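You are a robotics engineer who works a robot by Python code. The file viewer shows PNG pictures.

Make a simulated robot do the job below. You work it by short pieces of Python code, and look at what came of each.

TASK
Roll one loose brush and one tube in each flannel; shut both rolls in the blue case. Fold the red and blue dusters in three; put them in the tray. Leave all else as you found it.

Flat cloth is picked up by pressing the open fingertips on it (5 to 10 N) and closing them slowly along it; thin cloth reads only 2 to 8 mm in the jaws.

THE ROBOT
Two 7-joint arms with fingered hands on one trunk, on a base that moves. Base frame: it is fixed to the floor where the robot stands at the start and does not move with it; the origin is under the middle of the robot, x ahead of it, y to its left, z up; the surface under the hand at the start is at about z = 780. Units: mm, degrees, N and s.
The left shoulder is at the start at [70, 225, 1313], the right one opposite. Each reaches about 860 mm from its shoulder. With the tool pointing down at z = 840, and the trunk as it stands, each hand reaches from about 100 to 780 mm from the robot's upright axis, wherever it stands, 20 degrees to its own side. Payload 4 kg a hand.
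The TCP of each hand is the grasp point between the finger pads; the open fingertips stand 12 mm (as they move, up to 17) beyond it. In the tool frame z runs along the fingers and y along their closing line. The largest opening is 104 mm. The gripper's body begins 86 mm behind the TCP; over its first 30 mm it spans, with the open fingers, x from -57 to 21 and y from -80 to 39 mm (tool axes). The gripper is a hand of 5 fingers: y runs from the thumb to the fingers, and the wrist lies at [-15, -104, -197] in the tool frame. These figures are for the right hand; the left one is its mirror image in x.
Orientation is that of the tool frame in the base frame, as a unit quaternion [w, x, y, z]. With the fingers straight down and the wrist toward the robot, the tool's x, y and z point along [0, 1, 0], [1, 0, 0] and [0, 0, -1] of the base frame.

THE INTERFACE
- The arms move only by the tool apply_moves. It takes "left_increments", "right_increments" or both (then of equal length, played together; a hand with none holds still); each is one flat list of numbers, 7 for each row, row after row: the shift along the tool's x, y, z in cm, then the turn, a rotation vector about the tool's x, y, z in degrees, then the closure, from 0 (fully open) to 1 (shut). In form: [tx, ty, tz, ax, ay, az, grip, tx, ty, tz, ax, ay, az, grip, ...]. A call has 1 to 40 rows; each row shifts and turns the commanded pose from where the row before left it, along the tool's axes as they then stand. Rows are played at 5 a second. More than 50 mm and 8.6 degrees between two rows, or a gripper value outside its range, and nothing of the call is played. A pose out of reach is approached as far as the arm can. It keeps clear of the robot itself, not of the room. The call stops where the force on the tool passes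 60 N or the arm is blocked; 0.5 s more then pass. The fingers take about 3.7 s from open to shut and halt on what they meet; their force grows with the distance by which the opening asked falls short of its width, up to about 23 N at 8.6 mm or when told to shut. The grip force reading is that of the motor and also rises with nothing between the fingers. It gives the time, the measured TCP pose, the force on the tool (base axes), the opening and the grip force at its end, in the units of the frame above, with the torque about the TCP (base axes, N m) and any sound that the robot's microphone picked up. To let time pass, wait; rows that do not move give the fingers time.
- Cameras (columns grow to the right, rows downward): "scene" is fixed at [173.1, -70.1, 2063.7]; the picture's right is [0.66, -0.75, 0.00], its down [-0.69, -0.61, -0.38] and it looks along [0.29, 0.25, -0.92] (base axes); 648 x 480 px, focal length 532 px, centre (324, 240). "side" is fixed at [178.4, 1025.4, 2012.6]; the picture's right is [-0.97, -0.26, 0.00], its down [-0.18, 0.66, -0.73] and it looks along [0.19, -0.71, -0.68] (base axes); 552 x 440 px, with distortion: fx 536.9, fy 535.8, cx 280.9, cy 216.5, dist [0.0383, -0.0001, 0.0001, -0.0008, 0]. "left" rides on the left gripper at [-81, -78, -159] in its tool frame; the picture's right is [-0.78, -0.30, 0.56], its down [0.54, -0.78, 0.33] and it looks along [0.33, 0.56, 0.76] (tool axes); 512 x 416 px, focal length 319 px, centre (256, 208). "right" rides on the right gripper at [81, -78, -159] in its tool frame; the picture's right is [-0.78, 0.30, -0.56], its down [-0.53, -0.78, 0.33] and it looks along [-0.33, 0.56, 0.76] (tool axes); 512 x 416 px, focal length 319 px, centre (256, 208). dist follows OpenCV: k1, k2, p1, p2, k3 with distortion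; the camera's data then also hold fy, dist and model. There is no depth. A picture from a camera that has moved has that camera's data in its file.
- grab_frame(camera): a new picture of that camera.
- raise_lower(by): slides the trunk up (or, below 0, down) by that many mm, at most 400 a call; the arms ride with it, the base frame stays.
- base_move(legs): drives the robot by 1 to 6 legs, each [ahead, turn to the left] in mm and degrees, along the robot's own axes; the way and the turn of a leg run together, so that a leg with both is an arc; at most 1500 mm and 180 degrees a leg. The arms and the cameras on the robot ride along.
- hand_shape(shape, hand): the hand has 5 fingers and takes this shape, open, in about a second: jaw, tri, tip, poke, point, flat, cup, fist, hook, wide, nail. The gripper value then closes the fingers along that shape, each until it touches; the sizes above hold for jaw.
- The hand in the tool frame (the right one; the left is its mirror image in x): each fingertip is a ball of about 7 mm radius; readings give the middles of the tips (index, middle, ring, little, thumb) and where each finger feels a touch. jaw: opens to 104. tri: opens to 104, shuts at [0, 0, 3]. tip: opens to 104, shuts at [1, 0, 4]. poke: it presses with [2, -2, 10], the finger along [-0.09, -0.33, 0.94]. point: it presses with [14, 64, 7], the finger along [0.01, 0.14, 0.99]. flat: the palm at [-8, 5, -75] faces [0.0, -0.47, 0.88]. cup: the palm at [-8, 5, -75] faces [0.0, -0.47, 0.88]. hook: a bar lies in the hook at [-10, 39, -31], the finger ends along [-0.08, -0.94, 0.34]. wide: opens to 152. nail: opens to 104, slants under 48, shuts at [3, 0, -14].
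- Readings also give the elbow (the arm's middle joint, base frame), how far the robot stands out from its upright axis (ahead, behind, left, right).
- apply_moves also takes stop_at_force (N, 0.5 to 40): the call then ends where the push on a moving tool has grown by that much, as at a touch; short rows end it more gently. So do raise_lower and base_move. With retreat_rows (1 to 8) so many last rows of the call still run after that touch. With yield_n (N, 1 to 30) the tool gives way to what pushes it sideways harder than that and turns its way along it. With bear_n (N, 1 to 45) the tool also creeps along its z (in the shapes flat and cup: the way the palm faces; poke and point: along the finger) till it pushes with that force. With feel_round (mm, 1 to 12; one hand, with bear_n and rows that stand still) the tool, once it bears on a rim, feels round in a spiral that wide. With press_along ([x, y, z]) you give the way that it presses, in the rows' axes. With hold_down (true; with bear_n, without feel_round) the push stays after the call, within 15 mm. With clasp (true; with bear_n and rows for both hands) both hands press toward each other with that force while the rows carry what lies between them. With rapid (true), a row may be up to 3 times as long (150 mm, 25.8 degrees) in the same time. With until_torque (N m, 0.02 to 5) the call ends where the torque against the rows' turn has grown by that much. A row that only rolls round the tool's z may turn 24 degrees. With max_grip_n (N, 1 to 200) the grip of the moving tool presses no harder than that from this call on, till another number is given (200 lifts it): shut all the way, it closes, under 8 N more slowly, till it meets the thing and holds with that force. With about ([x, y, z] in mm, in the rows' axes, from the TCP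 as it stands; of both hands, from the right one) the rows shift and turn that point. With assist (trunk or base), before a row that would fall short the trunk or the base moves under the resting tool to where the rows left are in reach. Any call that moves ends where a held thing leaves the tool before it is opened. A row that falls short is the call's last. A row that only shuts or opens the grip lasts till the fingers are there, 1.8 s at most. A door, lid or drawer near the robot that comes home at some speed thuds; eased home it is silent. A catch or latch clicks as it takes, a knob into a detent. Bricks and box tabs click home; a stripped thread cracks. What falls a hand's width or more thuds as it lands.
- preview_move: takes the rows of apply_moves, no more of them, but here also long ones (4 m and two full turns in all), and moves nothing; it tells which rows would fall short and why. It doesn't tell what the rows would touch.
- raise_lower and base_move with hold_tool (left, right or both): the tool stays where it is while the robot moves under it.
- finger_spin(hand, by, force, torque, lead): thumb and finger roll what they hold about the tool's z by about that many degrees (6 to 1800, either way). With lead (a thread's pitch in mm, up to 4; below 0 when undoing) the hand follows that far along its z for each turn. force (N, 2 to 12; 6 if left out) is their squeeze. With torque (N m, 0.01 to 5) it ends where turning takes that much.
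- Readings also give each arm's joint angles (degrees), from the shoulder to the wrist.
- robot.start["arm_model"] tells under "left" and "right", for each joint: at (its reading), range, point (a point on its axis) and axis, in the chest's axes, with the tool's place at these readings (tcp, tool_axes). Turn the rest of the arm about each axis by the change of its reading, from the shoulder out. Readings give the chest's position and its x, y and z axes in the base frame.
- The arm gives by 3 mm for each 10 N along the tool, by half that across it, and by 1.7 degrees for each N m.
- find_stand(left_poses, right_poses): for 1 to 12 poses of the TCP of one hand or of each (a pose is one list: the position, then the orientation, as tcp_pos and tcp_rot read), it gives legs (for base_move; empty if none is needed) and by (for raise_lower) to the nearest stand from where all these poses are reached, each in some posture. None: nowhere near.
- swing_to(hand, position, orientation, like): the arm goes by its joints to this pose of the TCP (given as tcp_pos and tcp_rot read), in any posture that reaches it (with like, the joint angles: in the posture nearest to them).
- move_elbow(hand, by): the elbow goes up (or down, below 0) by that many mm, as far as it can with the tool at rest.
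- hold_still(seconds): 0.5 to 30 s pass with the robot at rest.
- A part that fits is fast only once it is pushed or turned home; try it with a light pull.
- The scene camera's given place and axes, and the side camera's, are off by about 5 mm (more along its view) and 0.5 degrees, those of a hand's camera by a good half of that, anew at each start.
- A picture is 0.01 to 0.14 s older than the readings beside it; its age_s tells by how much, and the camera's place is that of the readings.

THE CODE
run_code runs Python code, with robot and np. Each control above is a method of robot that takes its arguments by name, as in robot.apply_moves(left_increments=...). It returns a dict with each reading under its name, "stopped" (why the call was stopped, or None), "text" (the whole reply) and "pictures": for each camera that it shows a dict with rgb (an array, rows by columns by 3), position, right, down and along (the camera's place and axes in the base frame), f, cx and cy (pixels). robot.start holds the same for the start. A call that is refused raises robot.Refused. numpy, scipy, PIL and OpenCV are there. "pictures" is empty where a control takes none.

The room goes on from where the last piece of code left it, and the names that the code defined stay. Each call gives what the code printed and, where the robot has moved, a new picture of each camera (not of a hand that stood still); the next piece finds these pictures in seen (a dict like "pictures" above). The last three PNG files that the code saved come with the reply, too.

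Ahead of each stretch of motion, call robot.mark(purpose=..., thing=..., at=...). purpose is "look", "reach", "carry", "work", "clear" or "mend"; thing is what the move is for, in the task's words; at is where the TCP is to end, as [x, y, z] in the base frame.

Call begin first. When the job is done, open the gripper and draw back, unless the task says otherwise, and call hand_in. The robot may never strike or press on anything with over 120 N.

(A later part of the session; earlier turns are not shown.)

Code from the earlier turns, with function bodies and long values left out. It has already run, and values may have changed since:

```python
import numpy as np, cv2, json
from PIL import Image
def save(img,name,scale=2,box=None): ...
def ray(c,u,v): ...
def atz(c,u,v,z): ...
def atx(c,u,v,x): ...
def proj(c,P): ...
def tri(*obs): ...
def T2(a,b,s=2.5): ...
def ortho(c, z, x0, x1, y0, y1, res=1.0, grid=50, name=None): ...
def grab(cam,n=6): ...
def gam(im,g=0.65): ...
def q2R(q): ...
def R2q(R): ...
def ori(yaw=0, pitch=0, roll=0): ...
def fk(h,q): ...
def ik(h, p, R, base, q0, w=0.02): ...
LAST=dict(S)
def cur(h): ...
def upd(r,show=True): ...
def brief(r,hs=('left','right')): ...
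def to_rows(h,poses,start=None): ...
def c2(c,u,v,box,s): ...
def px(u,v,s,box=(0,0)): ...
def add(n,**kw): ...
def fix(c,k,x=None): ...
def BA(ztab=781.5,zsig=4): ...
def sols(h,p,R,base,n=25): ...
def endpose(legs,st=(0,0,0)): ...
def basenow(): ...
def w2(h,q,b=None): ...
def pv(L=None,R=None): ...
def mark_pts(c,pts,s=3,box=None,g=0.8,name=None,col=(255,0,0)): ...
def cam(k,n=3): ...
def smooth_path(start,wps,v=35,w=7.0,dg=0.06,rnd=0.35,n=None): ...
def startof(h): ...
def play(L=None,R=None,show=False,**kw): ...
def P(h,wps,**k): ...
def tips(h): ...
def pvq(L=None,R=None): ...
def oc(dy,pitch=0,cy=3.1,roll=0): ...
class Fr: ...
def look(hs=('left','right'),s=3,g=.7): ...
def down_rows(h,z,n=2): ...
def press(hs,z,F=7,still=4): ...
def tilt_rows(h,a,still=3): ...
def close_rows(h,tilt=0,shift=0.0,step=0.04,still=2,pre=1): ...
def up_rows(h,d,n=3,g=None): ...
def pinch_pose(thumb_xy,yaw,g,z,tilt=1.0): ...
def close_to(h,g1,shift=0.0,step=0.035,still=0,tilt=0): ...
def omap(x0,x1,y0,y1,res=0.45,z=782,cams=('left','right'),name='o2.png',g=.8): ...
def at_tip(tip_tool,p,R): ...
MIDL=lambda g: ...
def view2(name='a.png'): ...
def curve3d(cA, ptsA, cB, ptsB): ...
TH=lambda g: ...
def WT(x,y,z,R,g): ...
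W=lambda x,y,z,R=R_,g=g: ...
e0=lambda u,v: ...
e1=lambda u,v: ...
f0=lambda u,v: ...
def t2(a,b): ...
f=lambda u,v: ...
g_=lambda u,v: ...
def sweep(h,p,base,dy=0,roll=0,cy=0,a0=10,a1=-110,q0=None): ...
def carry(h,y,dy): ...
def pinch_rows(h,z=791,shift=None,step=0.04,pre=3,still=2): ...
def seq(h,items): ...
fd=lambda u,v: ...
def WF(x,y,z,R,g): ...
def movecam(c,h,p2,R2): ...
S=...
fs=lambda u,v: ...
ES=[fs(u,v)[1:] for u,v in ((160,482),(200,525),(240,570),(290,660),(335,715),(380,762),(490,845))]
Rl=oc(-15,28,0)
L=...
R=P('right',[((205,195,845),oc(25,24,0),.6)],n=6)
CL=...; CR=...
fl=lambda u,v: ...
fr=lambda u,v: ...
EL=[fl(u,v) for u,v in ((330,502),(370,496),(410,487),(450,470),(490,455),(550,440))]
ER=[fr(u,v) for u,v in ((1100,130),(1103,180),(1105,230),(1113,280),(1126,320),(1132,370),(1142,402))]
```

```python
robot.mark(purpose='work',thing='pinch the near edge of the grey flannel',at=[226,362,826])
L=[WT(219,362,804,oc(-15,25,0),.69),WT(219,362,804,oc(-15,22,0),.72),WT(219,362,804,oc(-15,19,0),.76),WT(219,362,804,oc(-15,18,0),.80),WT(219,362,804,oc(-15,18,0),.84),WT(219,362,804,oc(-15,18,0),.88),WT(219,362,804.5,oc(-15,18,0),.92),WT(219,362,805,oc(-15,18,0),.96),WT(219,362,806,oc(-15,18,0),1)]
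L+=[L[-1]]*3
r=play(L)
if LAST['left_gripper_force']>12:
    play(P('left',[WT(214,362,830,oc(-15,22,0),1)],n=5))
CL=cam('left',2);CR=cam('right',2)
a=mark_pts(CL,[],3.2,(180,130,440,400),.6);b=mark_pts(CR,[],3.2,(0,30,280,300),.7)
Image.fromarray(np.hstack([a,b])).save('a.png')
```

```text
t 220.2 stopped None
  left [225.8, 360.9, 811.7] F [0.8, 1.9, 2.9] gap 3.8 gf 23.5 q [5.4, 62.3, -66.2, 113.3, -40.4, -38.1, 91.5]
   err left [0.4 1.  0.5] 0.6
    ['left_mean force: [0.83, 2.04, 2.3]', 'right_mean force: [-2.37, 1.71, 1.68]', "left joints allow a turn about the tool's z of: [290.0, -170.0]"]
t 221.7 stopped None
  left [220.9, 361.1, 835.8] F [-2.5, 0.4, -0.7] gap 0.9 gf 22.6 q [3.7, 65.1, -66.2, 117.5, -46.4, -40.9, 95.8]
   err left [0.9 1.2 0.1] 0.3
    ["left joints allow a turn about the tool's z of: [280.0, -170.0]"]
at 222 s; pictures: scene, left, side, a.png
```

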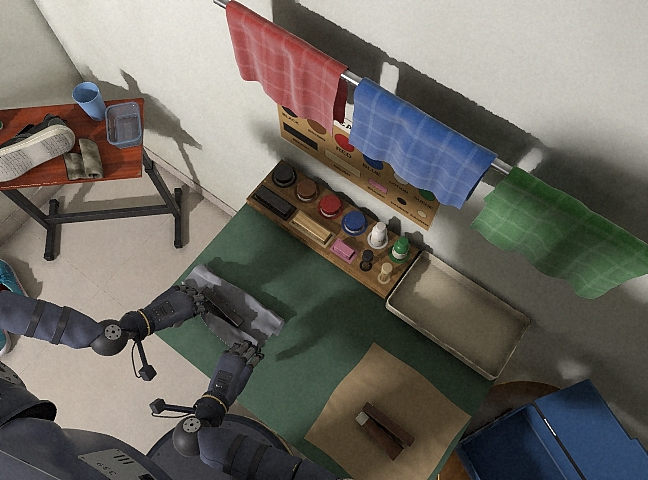

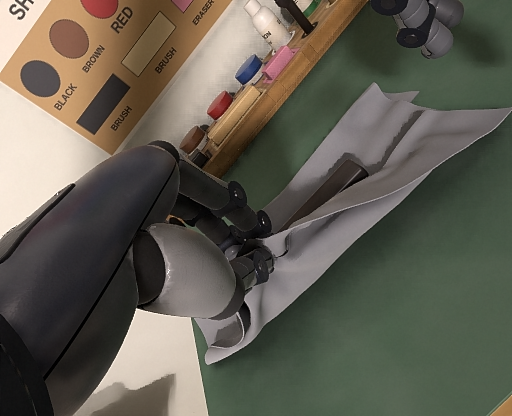

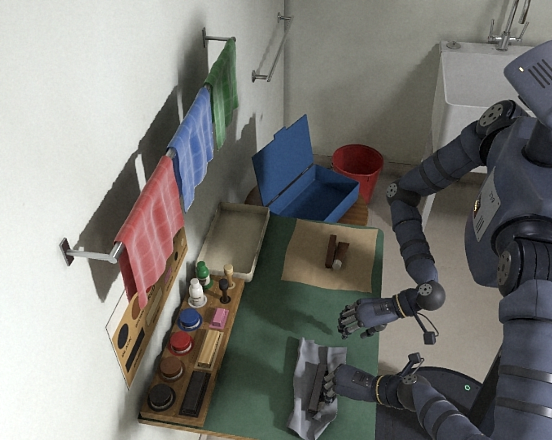

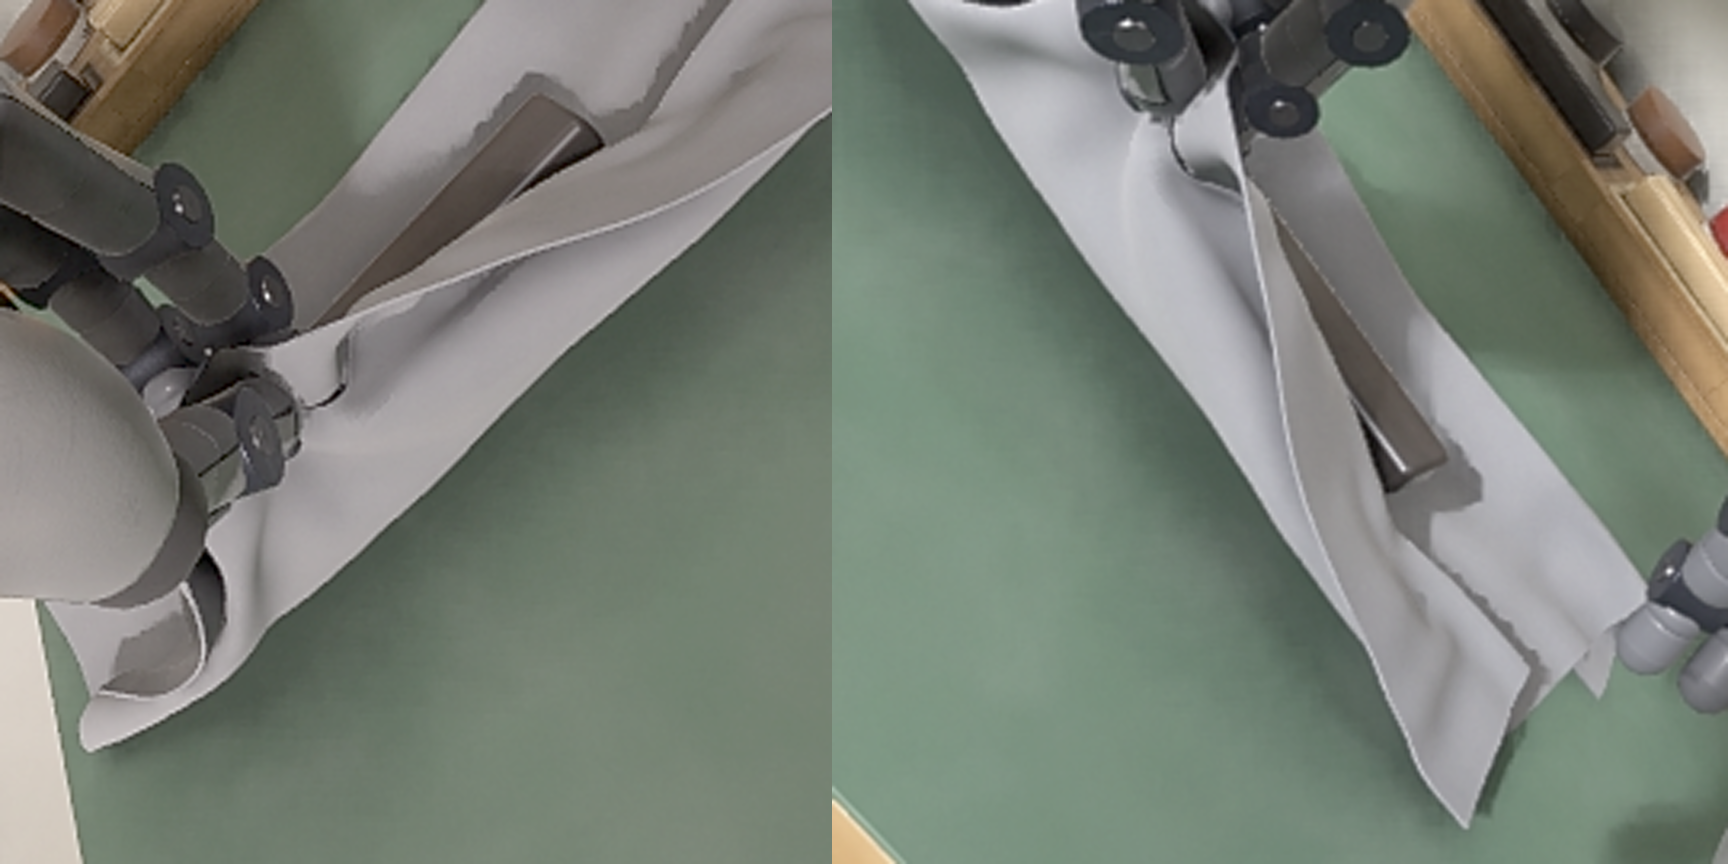

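```python
robot.mark(purpose='work',thing='lift the near flap of the grey flannel',at=[212,361,864])
L=P('left',[WT(205,362,858,oc(-17,24,0),1)],n=5)
R=P('right',[WT(172,212,802,oc(22,26,0),.6)],n=5)
if pvq(L,R):
    play(L,R)
    CL=cam('left',3);CR=cam('right',3)
    a=mark_pts(CL,[],3,(180,80,512,416),.6);b=mark_pts(CR,[],3,(0,50,300,386),.7)
    Image.fromarray(np.hstack([a,b])).save('a.png')
    S=cam('scene',5);D=cam('side',5)
    a=mark_pts(S,[],8,(170,255,290,375),.7);b=mark_pts(D,[],9.6,(280,330,380,430),.7)
    Image.fromarray(np.hstack([a,b])).save('b.png')
```

```text
PREVIEW 5 every row is in reach
t 223.3 stopped None
  left [211.3, 360.1, 863.6] F [0.0, 0.4, -1.2] gap 0.9 gf 23.6 q [1.8, 68.9, -65.4, 122.8, -49.1, -42.6, 96.2]
  right [194.8, 222.5, 815.8] F [-1.0, 0.7, 1.3] gap 40.6 gf 0.1 q [32.1, 3.7, -108.9, 92.5, -31.3, -89.3, 91.1]
   err left [ 0.5  0.4 -0.3] 0.3
   err right [ 0.1 -0.3 -0.6] 0.7
    ["left joints allow a turn about the tool's z of: [50.0, -160.0]", "right joints allow a turn about the tool's z of: [30.0, -110.0]"]
at 223 s; pictures: scene, right, left, side, a.png, b.png
```

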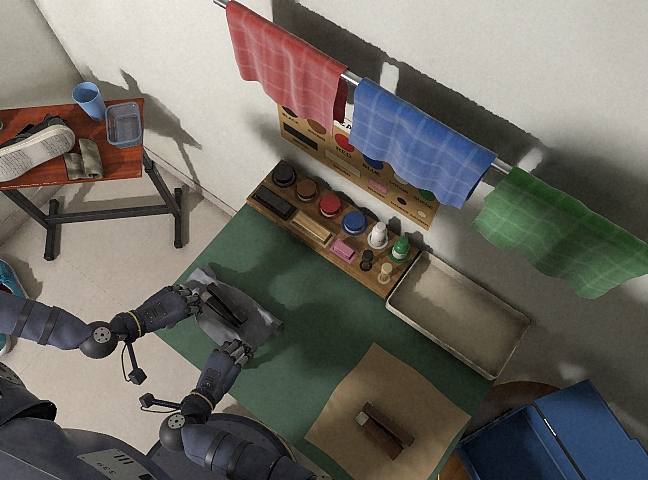

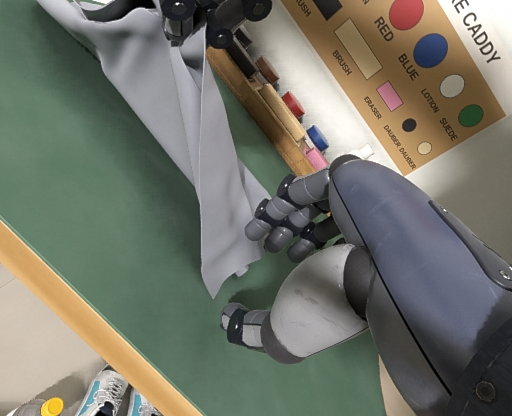

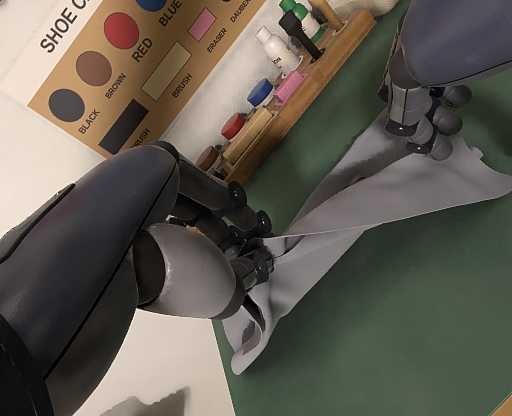

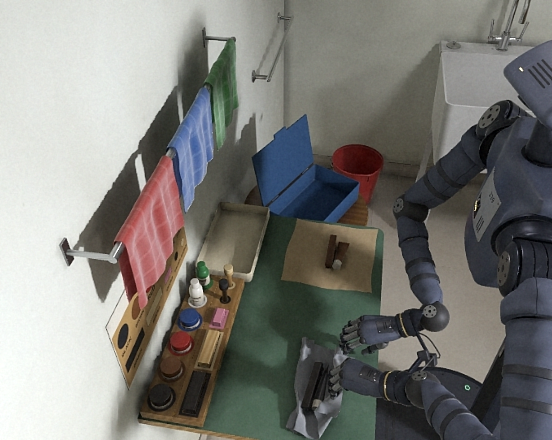

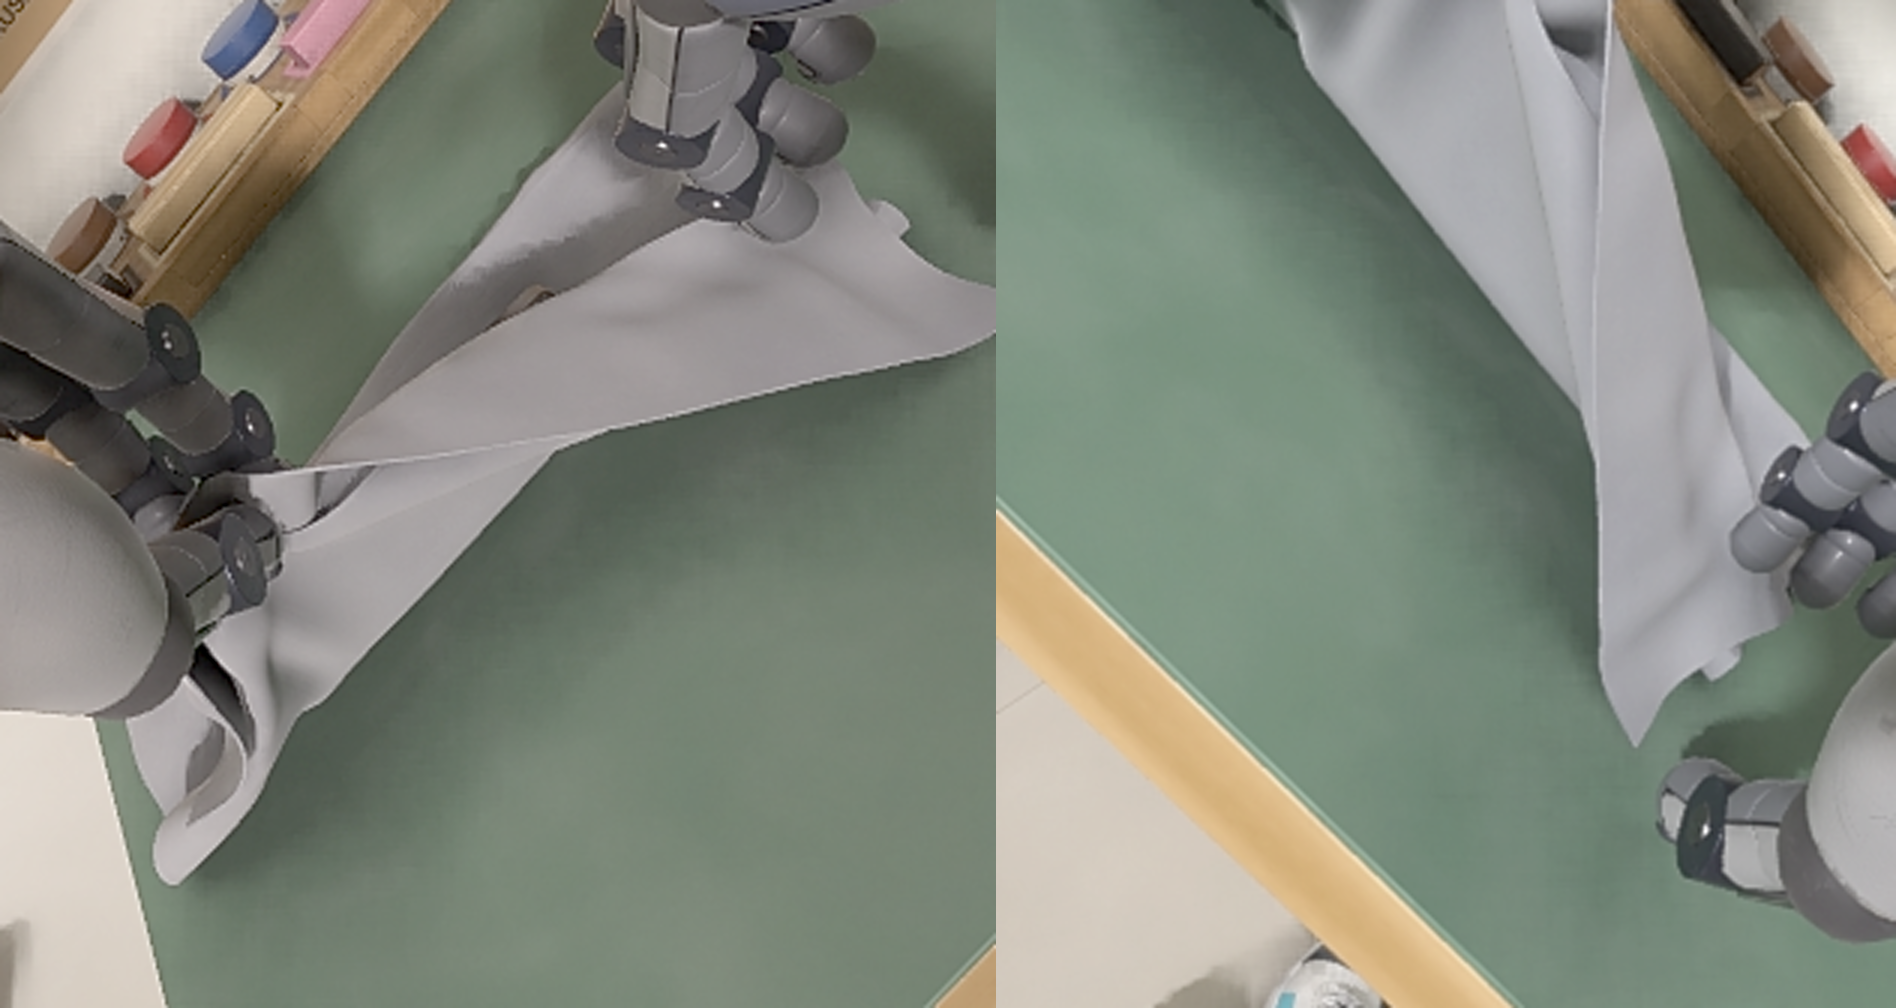

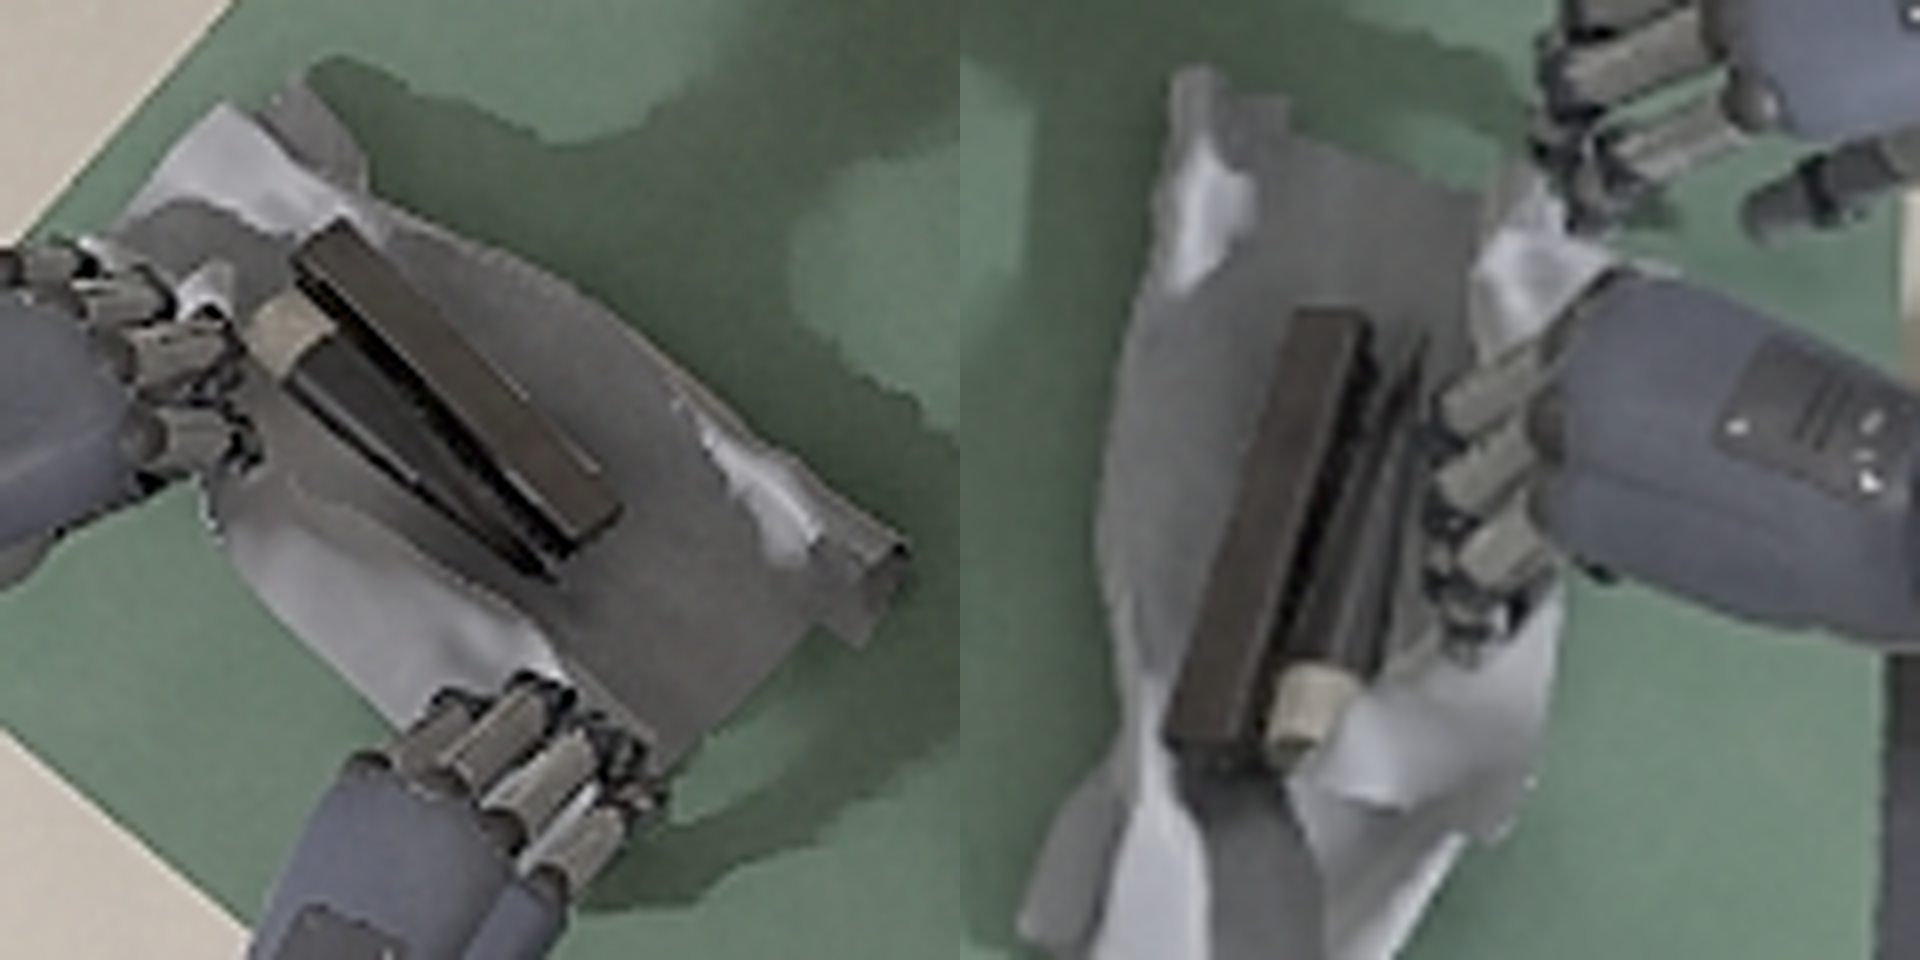

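```python
fl=lambda u,v:px(u,v,3,(180,80));fr=lambda u,v:px(u-996,v,3,(0,50))
EL=[fl(u,v) for u,v in ((300,470),(450,452),(610,430),(700,411),(780,392),(870,370),(950,352),(995,335))]
ER=[fr(u,v) for u,v in ((1610,20),(1601,150),(1597,300),(1596,465),(1598,560),(1601,665),(1637,745))]
for r_ in curve3d(CL,EL,CR,ER): print(r_)
fs=lambda u,v:px(u,v,8,(170,255));fd=lambda u,v:px(u-960,v,9.6,(280,330))
print('brush top',[atz(S,*fs(u,v),808)[:2].round(0).tolist() for u,v in ((292,255),(340,218),(625,508),(578,545))])
print('cap',atz(S,*fs(287,332),805),'tail',atz(S,*fs(552,578),815))
print('far fold',[atz(S,*fs(u,v),798)[:2].round(0).tolist() for u,v in ((225,102),(360,195),(500,255),(600,310),(700,400),(790,450),(905,545))])
```

```text
(array([217.3, 338.4, 864.2]), [2.2, 2.2])
(array([185. , 315.7, 864.4]), [0.0, 0.0])
(array([180.6, 295.2, 846.6]), [0.0, 0.0])
(array([182.6, 282.1, 832.8]), [0.0, 0.0])
(array([185.6, 269. , 818.7]), [0.0, 0.0])
(array([187.9, 253.4, 803.4]), [0.0, 0.0])
(array([186.7, 240.5, 793. ]), [0.0, 0.0])
(array([183.4, 234. , 792.1]), [0.1, 0.1])
brush top [[279.0, 401.0], [297.0, 398.0], [290.0, 270.0], [273.0, 273.0]]
cap [261.3 385.5 805. ] tail [260.2 269.5 815. ]
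far fold [[300.0, 456.0], [307.0, 403.0], [322.0, 357.0], [330.0, 322.0], [330.0, 279.0], [336.0, 248.0], [338.0, 203.0]]
at 223 s; pictures: none, as the robot has not moved
```

```python
robot.mark(purpose='reach',thing='near edge of the grey flannel',at=[205,243,803])
Rr=oc(13,30,0)
R=P('right',[WT(168,240,795,oc(15,30,0),.56),WT(176,247,790.5,Rr,.56)],n=5)
R+=[WT(186,248,790.5,Rr,.56),WT(195,247,790.5,Rr,.58),WT(200,244,791.5,Rr,.62),WT(201,241,794,Rr,.68),WT(201,239,796,Rr,.75),WT(201,239,798,Rr,.82),WT(201,239,799,Rr,.89),WT(201,239,800,Rr,.95),WT(201,239,800,Rr,1)]
R+=[R[-1]]*4
if pvq(None,R):
    play(None,R)
    CL=cam('left',2);CR=cam('right',2)
    a=mark_pts(CL,[],3,(180,80,512,380),.6);b=mark_pts(CR,[],3,(50,80,350,380),.7)
    Image.fromarray(np.hstack([a,b])).save('a.png')
```

```text
PREVIEW 18 every row is in reach
t 227.4 stopped None
  right [206.3, 240.3, 805.6] F [-0.5, 1.4, 1.1] gap 0.0 gf 22.6 q [21.3, -0.4, -98.9, 81.3, -45.1, -86.4, 93.1]
   err right [ 0.  -0.5 -0.9] 0.4
    ['left_mean force: [-0.14, 0.44, -1.04]', 'right_mean force: [-0.5, 1.32, 1.03]', "right joints allow a turn about the tool's z of: [20.0, -130.0]"]
at 228 s; pictures: scene, right, side, a.png
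```

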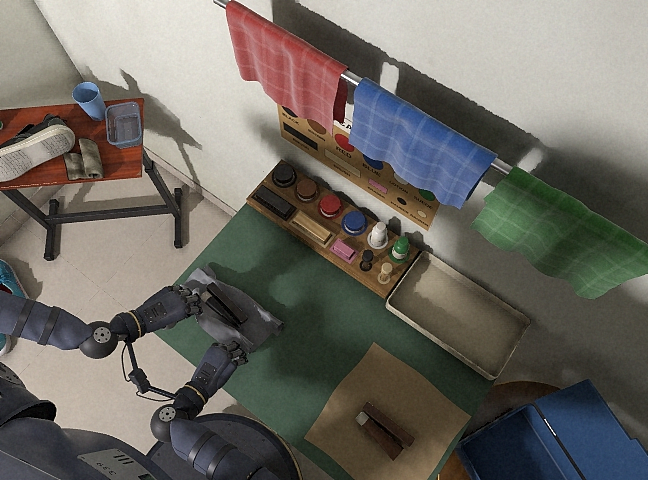

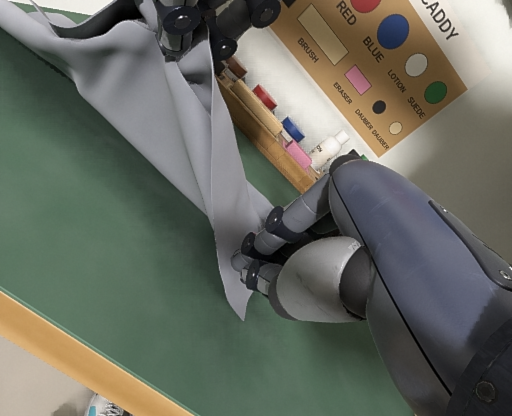

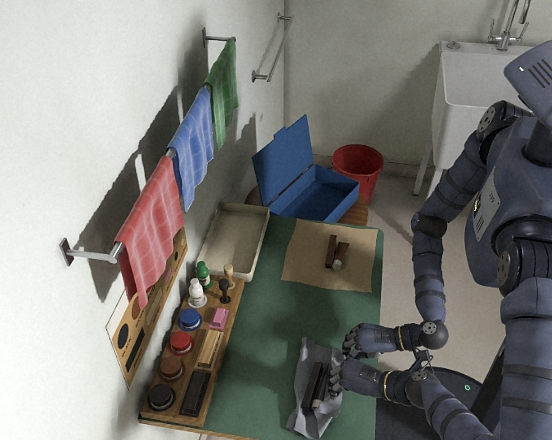

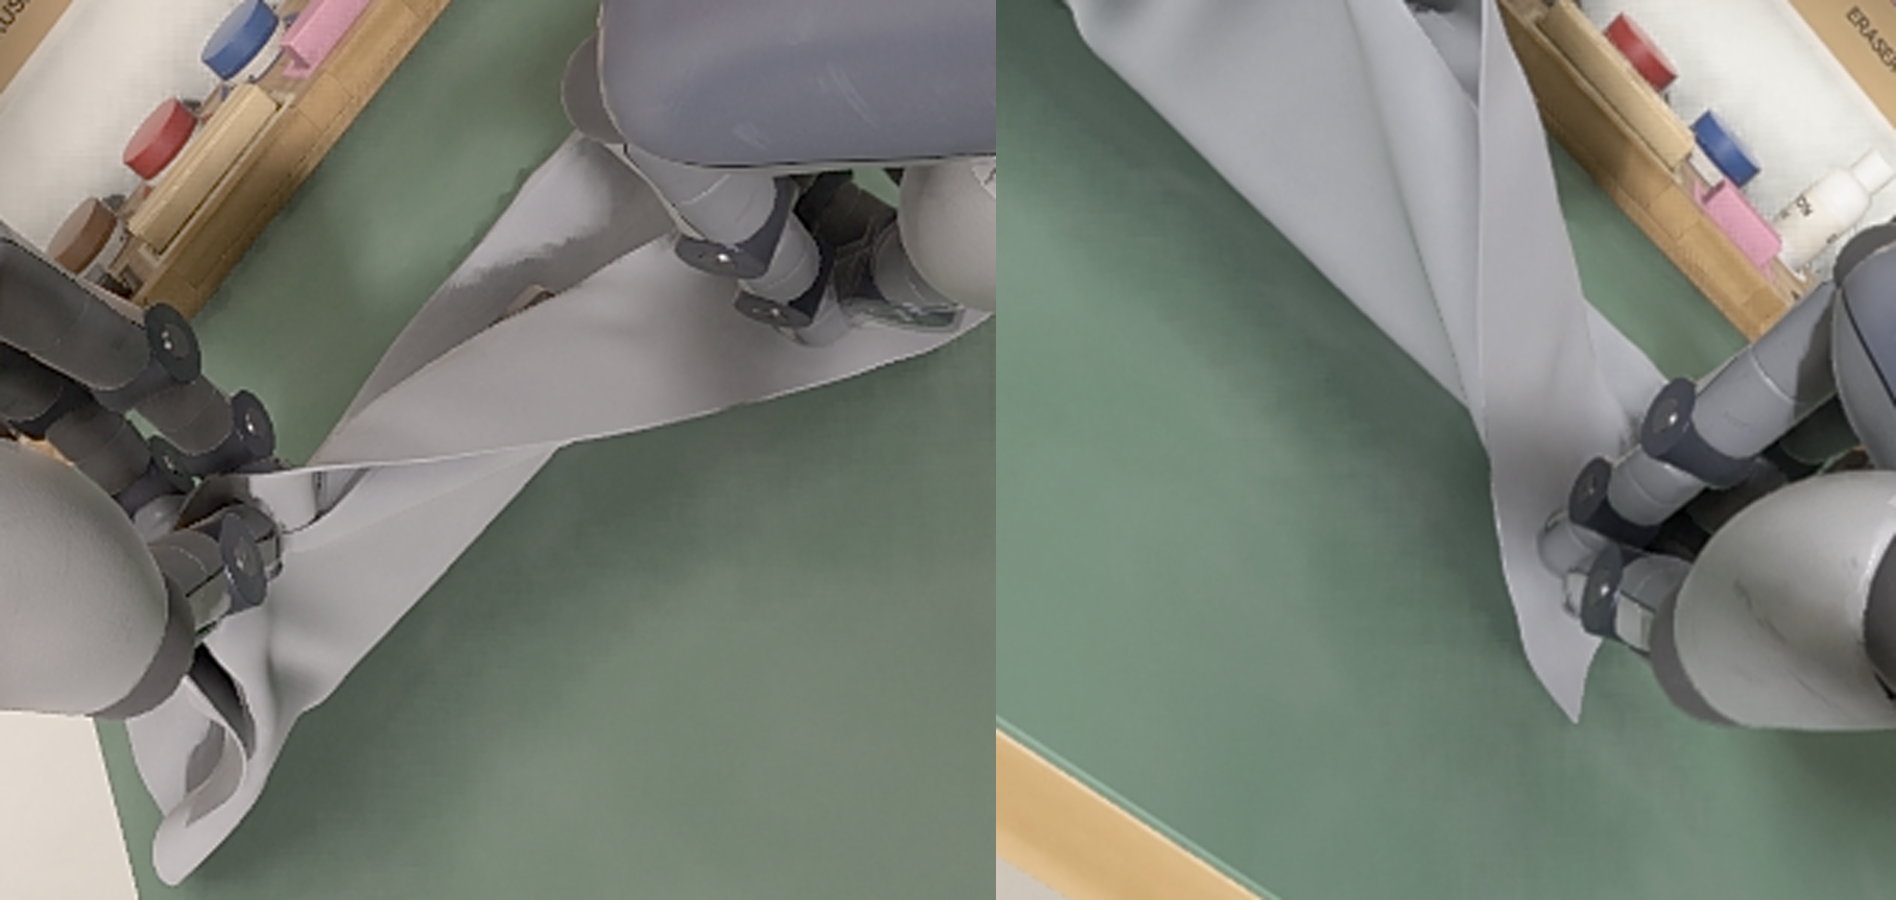

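```python
print(LAST['right_fingertips'],LAST['right_gripper_force'])
CL=cam('left',4);CR=cam('right',4)
a=mark_pts(CR,[],8,(195,205,305,325),.8);b=mark_pts(CL,[],8,(392,120,512,240),.6)
Image.fromarray(np.hstack([a,b])).save('a.png')
```

```text
[[6.1, 4.1, 4.7], [-11.1, 2.1, 2.9], [-27.6, 0.8, 0.1], [-43.2, 4.5, -11.5], [-0.1, -3.8, 3.6]] 22.6
at 229 s; pictures: a.png
```

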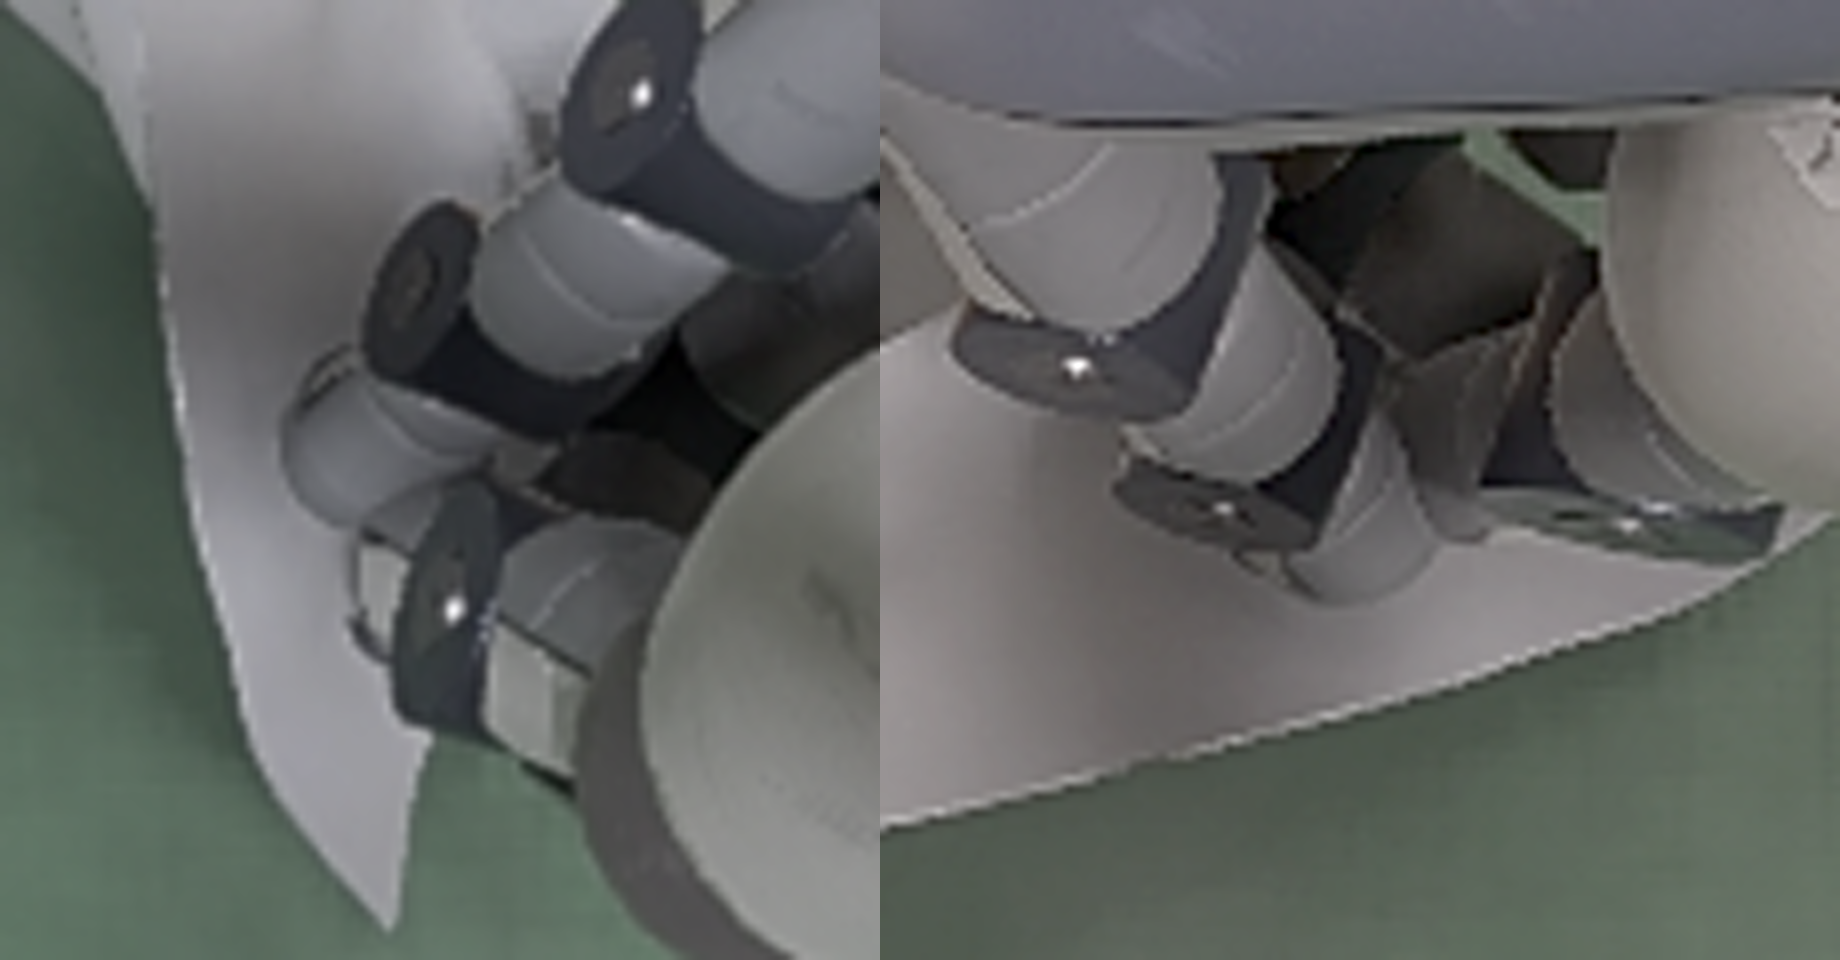

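```python
fl=lambda u,v:px(u,v,3,(180,80));fr=lambda u,v:px(u-996,v,3,(50,80))
EL=[fl(u,v) for u,v in ((350,466),(450,455),(565,442),(650,424),(740,403),(830,380),(935,348))]
ER=[fr(u,v) for u,v in ((1483,0),(1479,150),(1479,330),(1490,460),(1503,560),(1523,655),(1577,722))]
for r_ in curve3d(CL,EL,CR,ER): print(r_)
print(CL['position'],CR['position'])
print('corner z781',atz(CR,*fr(1577,722),782))
```

```text
(array([200.1, 329.4, 866.7]), [1.0, 1.0])
(array([195.3, 316.9, 855.6]), [0.0, 0.0])
(array([194.5, 301.3, 838.8]), [0.0, 0.0])
(array([197.7, 287.6, 823.5]), [0.0, 0.0])
(array([198.9, 272.3, 809.1]), [0.0, 0.0])
(array([198.9, 256.4, 795.8]), [0.1, 0.1])
(array([197.9, 236.8, 782. ]), [0.0, 0.0])
[ 56.2 305.9 968.2] [ 42.5 302.4 897.8]
corner z781 [193.6 220.2 782. ]
at 229 s; pictures: none, as the robot has not moved
```

```python
robot.mark(purpose='mend',thing='near edge of the grey flannel',at=[216,243,812])
Rr=oc(9,31,0)
R=P('right',[WT(180,243,806,oc(12,31,0),.8),WT(172,262,800,Rr,.6),WT(180,279,796,Rr,.52)],n=10)
R+=[WT(192,280,796,Rr,.52),WT(204,280,796,Rr,.52),WT(211,277,799,Rr,.52),WT(212,266,803,Rr,.52),WT(212,254,805,oc(11,31,0),.52),WT(212,244,806,oc(13,31,0),.54)]
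if pvq(None,R):
    play(None,R)
    CL=cam('left',2);CR=cam('right',2)
    a=mark_pts(CL,[],3,(180,80,512,380),.6);b=mark_pts(CR,[],3,(50,110,350,410),.7)
    Image.fromarray(np.hstack([a,b])).save('a.png')
```

```text
PREVIEW 16 right hand would fall short: row 9, 10, 11 (row 9: the arm would meet the robot's body; short by 10.0 mm and 0.0 degrees; another posture of the arm reaches the last pose; with assist the robot looks for a place from which the rows are in reach)
at 229 s; pictures: scene, side
```

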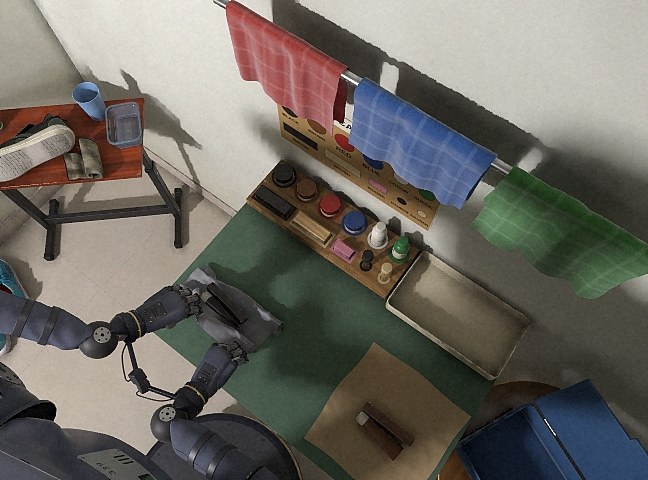

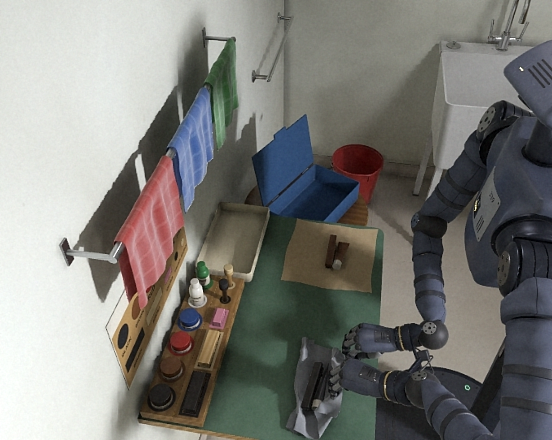

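```python
for yw,yy in ((14,277),(18,275),(22,274)):
    Rr=oc(yw,29,0)
    R=P('right',[WT(182,243,806,oc(14,30,0),.8),WT(178,260,800,Rr,.6),WT(184,yy-1,795,Rr,.52)],n=10)
    R+=[WT(194,yy,794,Rr,.52),WT(204,yy,794,Rr,.52),WT(211,yy-3,798,Rr,.52),WT(212,264,803,Rr,.52),WT(212,253,805,Rr,.52),WT(212,244,806,Rr,.54)]
    if pvq(None,R): break
else: R=None
print(yw)
if R:
    play(None,R)
    CL=cam('left',2);CR=cam('right',2)
    a=mark_pts(CL,[],3,(180,80,512,380),.6);b=mark_pts(CR,[],3,(50,110,350,410),.7)
    Image.fromarray(np.hstack([a,b])).save('a.png')
```

```text
PREVIEW 16 right hand would fall short: row 10 (row 10: the arm would meet the robot's body; short by 3.0 mm and 0.0 degrees; another posture of the arm reaches the last pose; with assist the robot looks for a place from which the rows are in reach)
PREVIEW 16 every row is in reach
18
t 232.2 stopped None
  right [237.6, 252.9, 822.4] F [0.3, 2.4, 1.2] gap 47.6 gf 0.0 q [21.9, 0.2, -92.1, 83.4, -43.6, -79.4, 83.5]
   err right [ 0.5 -1.  -0.9] 0.3
    ["right joints allow a turn about the tool's z of: [20.0, -120.0]"]
at 232 s; pictures: scene, right, side, a.png
```

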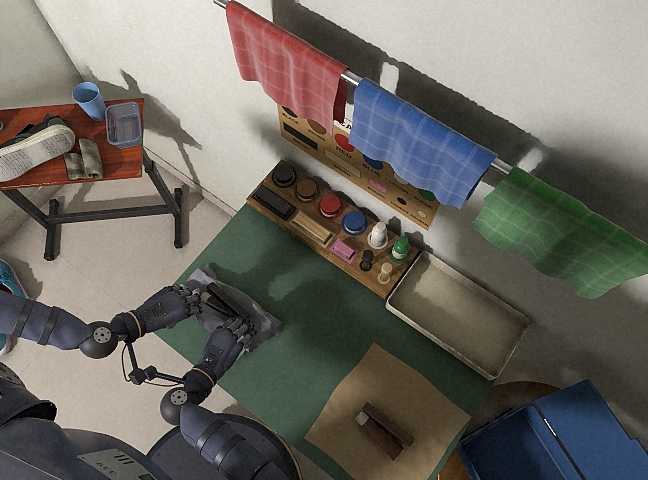

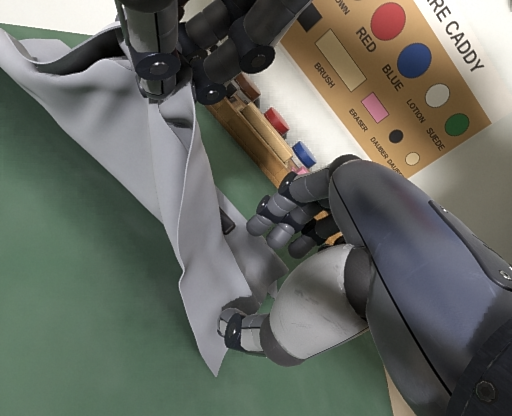

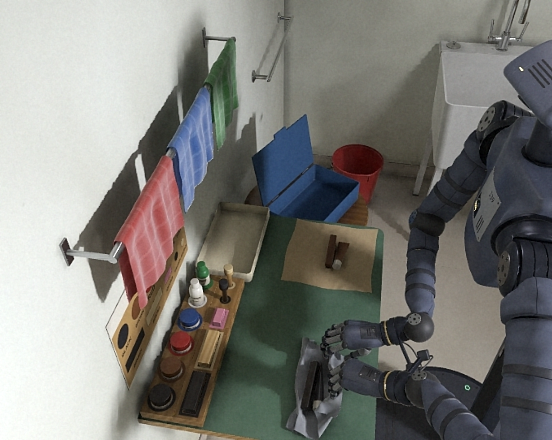

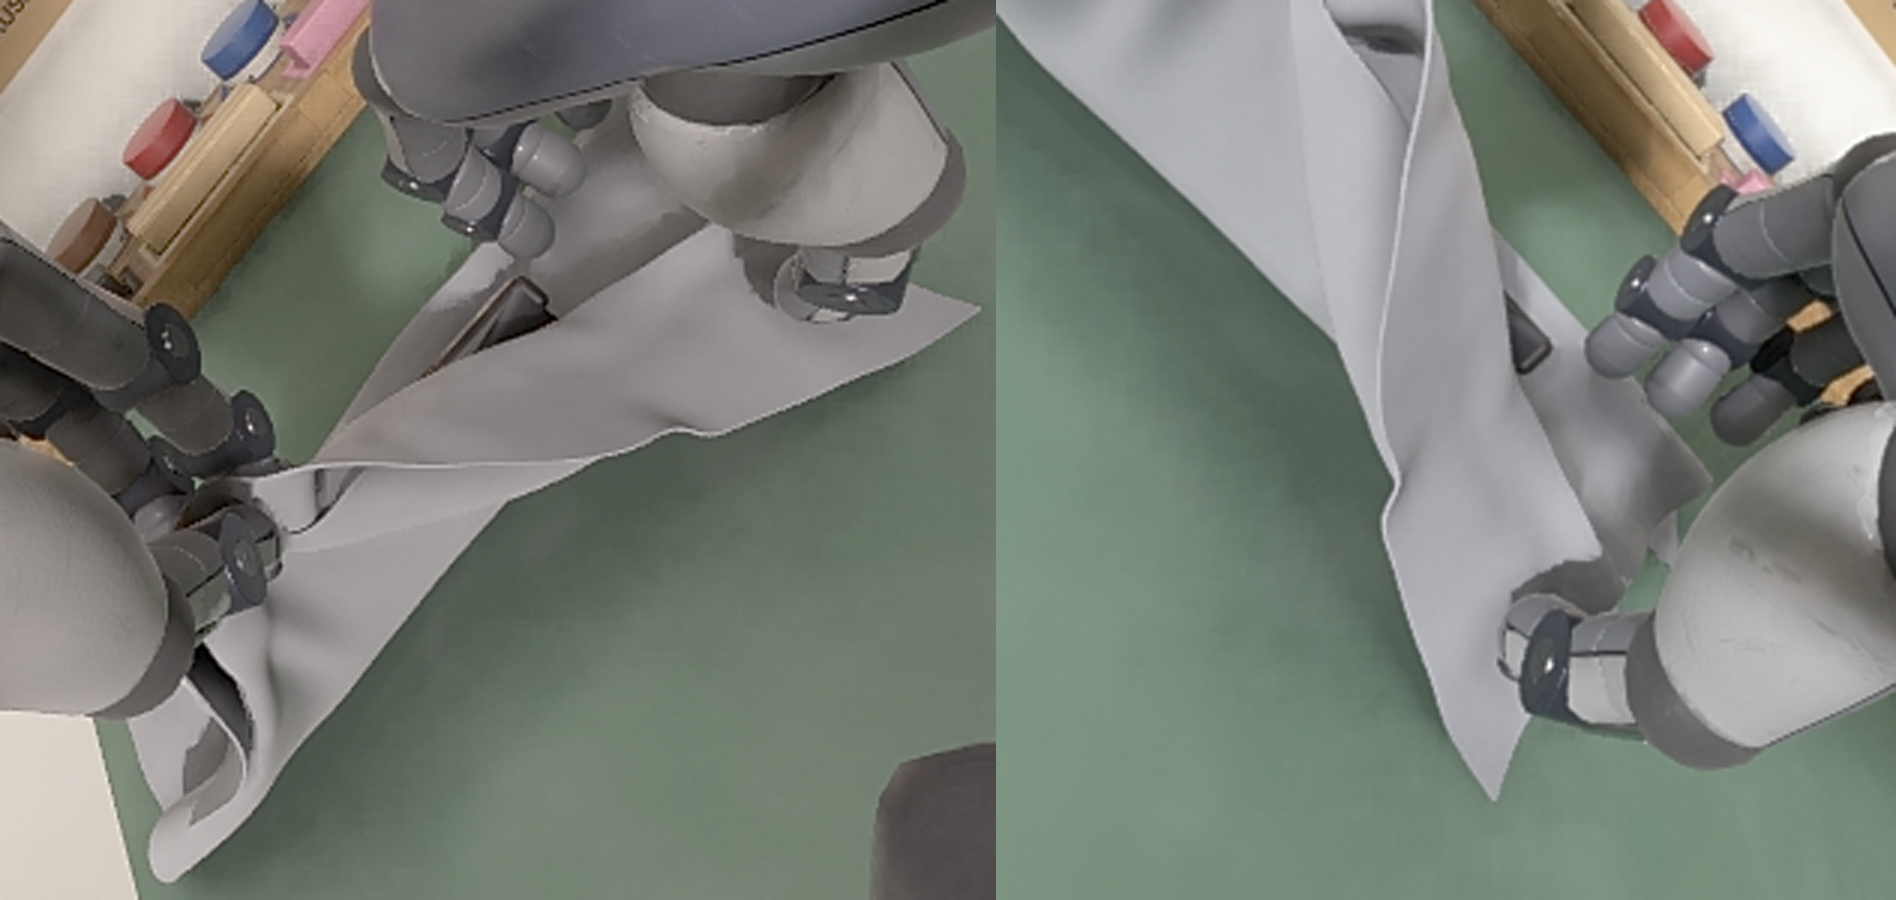

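```python
fl=lambda u,v:px(u,v,3,(180,80));fr=lambda u,v:px(u-996,v,3,(50,110))
EL=[fl(u,v) for u,v in ((350,464),(450,465),(545,462),(610,454),(672,430),(715,434),(810,395),(910,355))]
ER=[fr(u,v) for u,v in ((1430,10),(1420,120),(1398,230),(1382,350),(1380,420),(1397,480),(1384,520),(1410,610),(1450,730),(1495,800))]
for r_ in curve3d(CL,EL,CR,ER): print(r_)
print('corner',tri((CL,*fl(980,310)),(CR,*fr(1495,800))))
print('crease',tri((CL,*fl(725,228)),(CR,*fr(1600,560))))
print(tips('right'))
S=cam('scene',5);D=cam('side',5)
a=mark_pts(S,[],8,(170,255,290,375),.7);b=mark_pts(D,[],9.6,(280,330,380,430),.7)
Image.fromarray(np.hstack([a,b])).save('b.png')
```

```text
(array([193.8, 329. , 871.4]), [0.0, 0.0])
(array([189.5, 317.7, 858.8]), [0.0, 0.0])
(array([193.2, 306.3, 840.2]), [0.0, 0.0])
(array([197.2, 296.9, 826. ]), [0.0, 0.0])
(array([202.9, 284.6, 812.7]), [0.0, 0.0])
(array([198.3, 279.9, 808.5]), [0.0, 0.0])
(array([200.4, 260.6, 795. ]), [0.0, 0.0])
(array([196.6, 242.1, 787.5]), [0.1, 0.1])
corner (array([192.7, 228.2, 787.5]), [0.2, 0.2])
crease (array([235.1, 239.1, 810.4]), [1.5, 1.5])
[[263.4 268.4 831.9]
 [268.1 252.3 834.8]
 [271.6 235.8 840.7]
 [270.7 222.4 854.7]
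 [212.3 242.7 805.8]]
at 232 s; pictures: b.png
```

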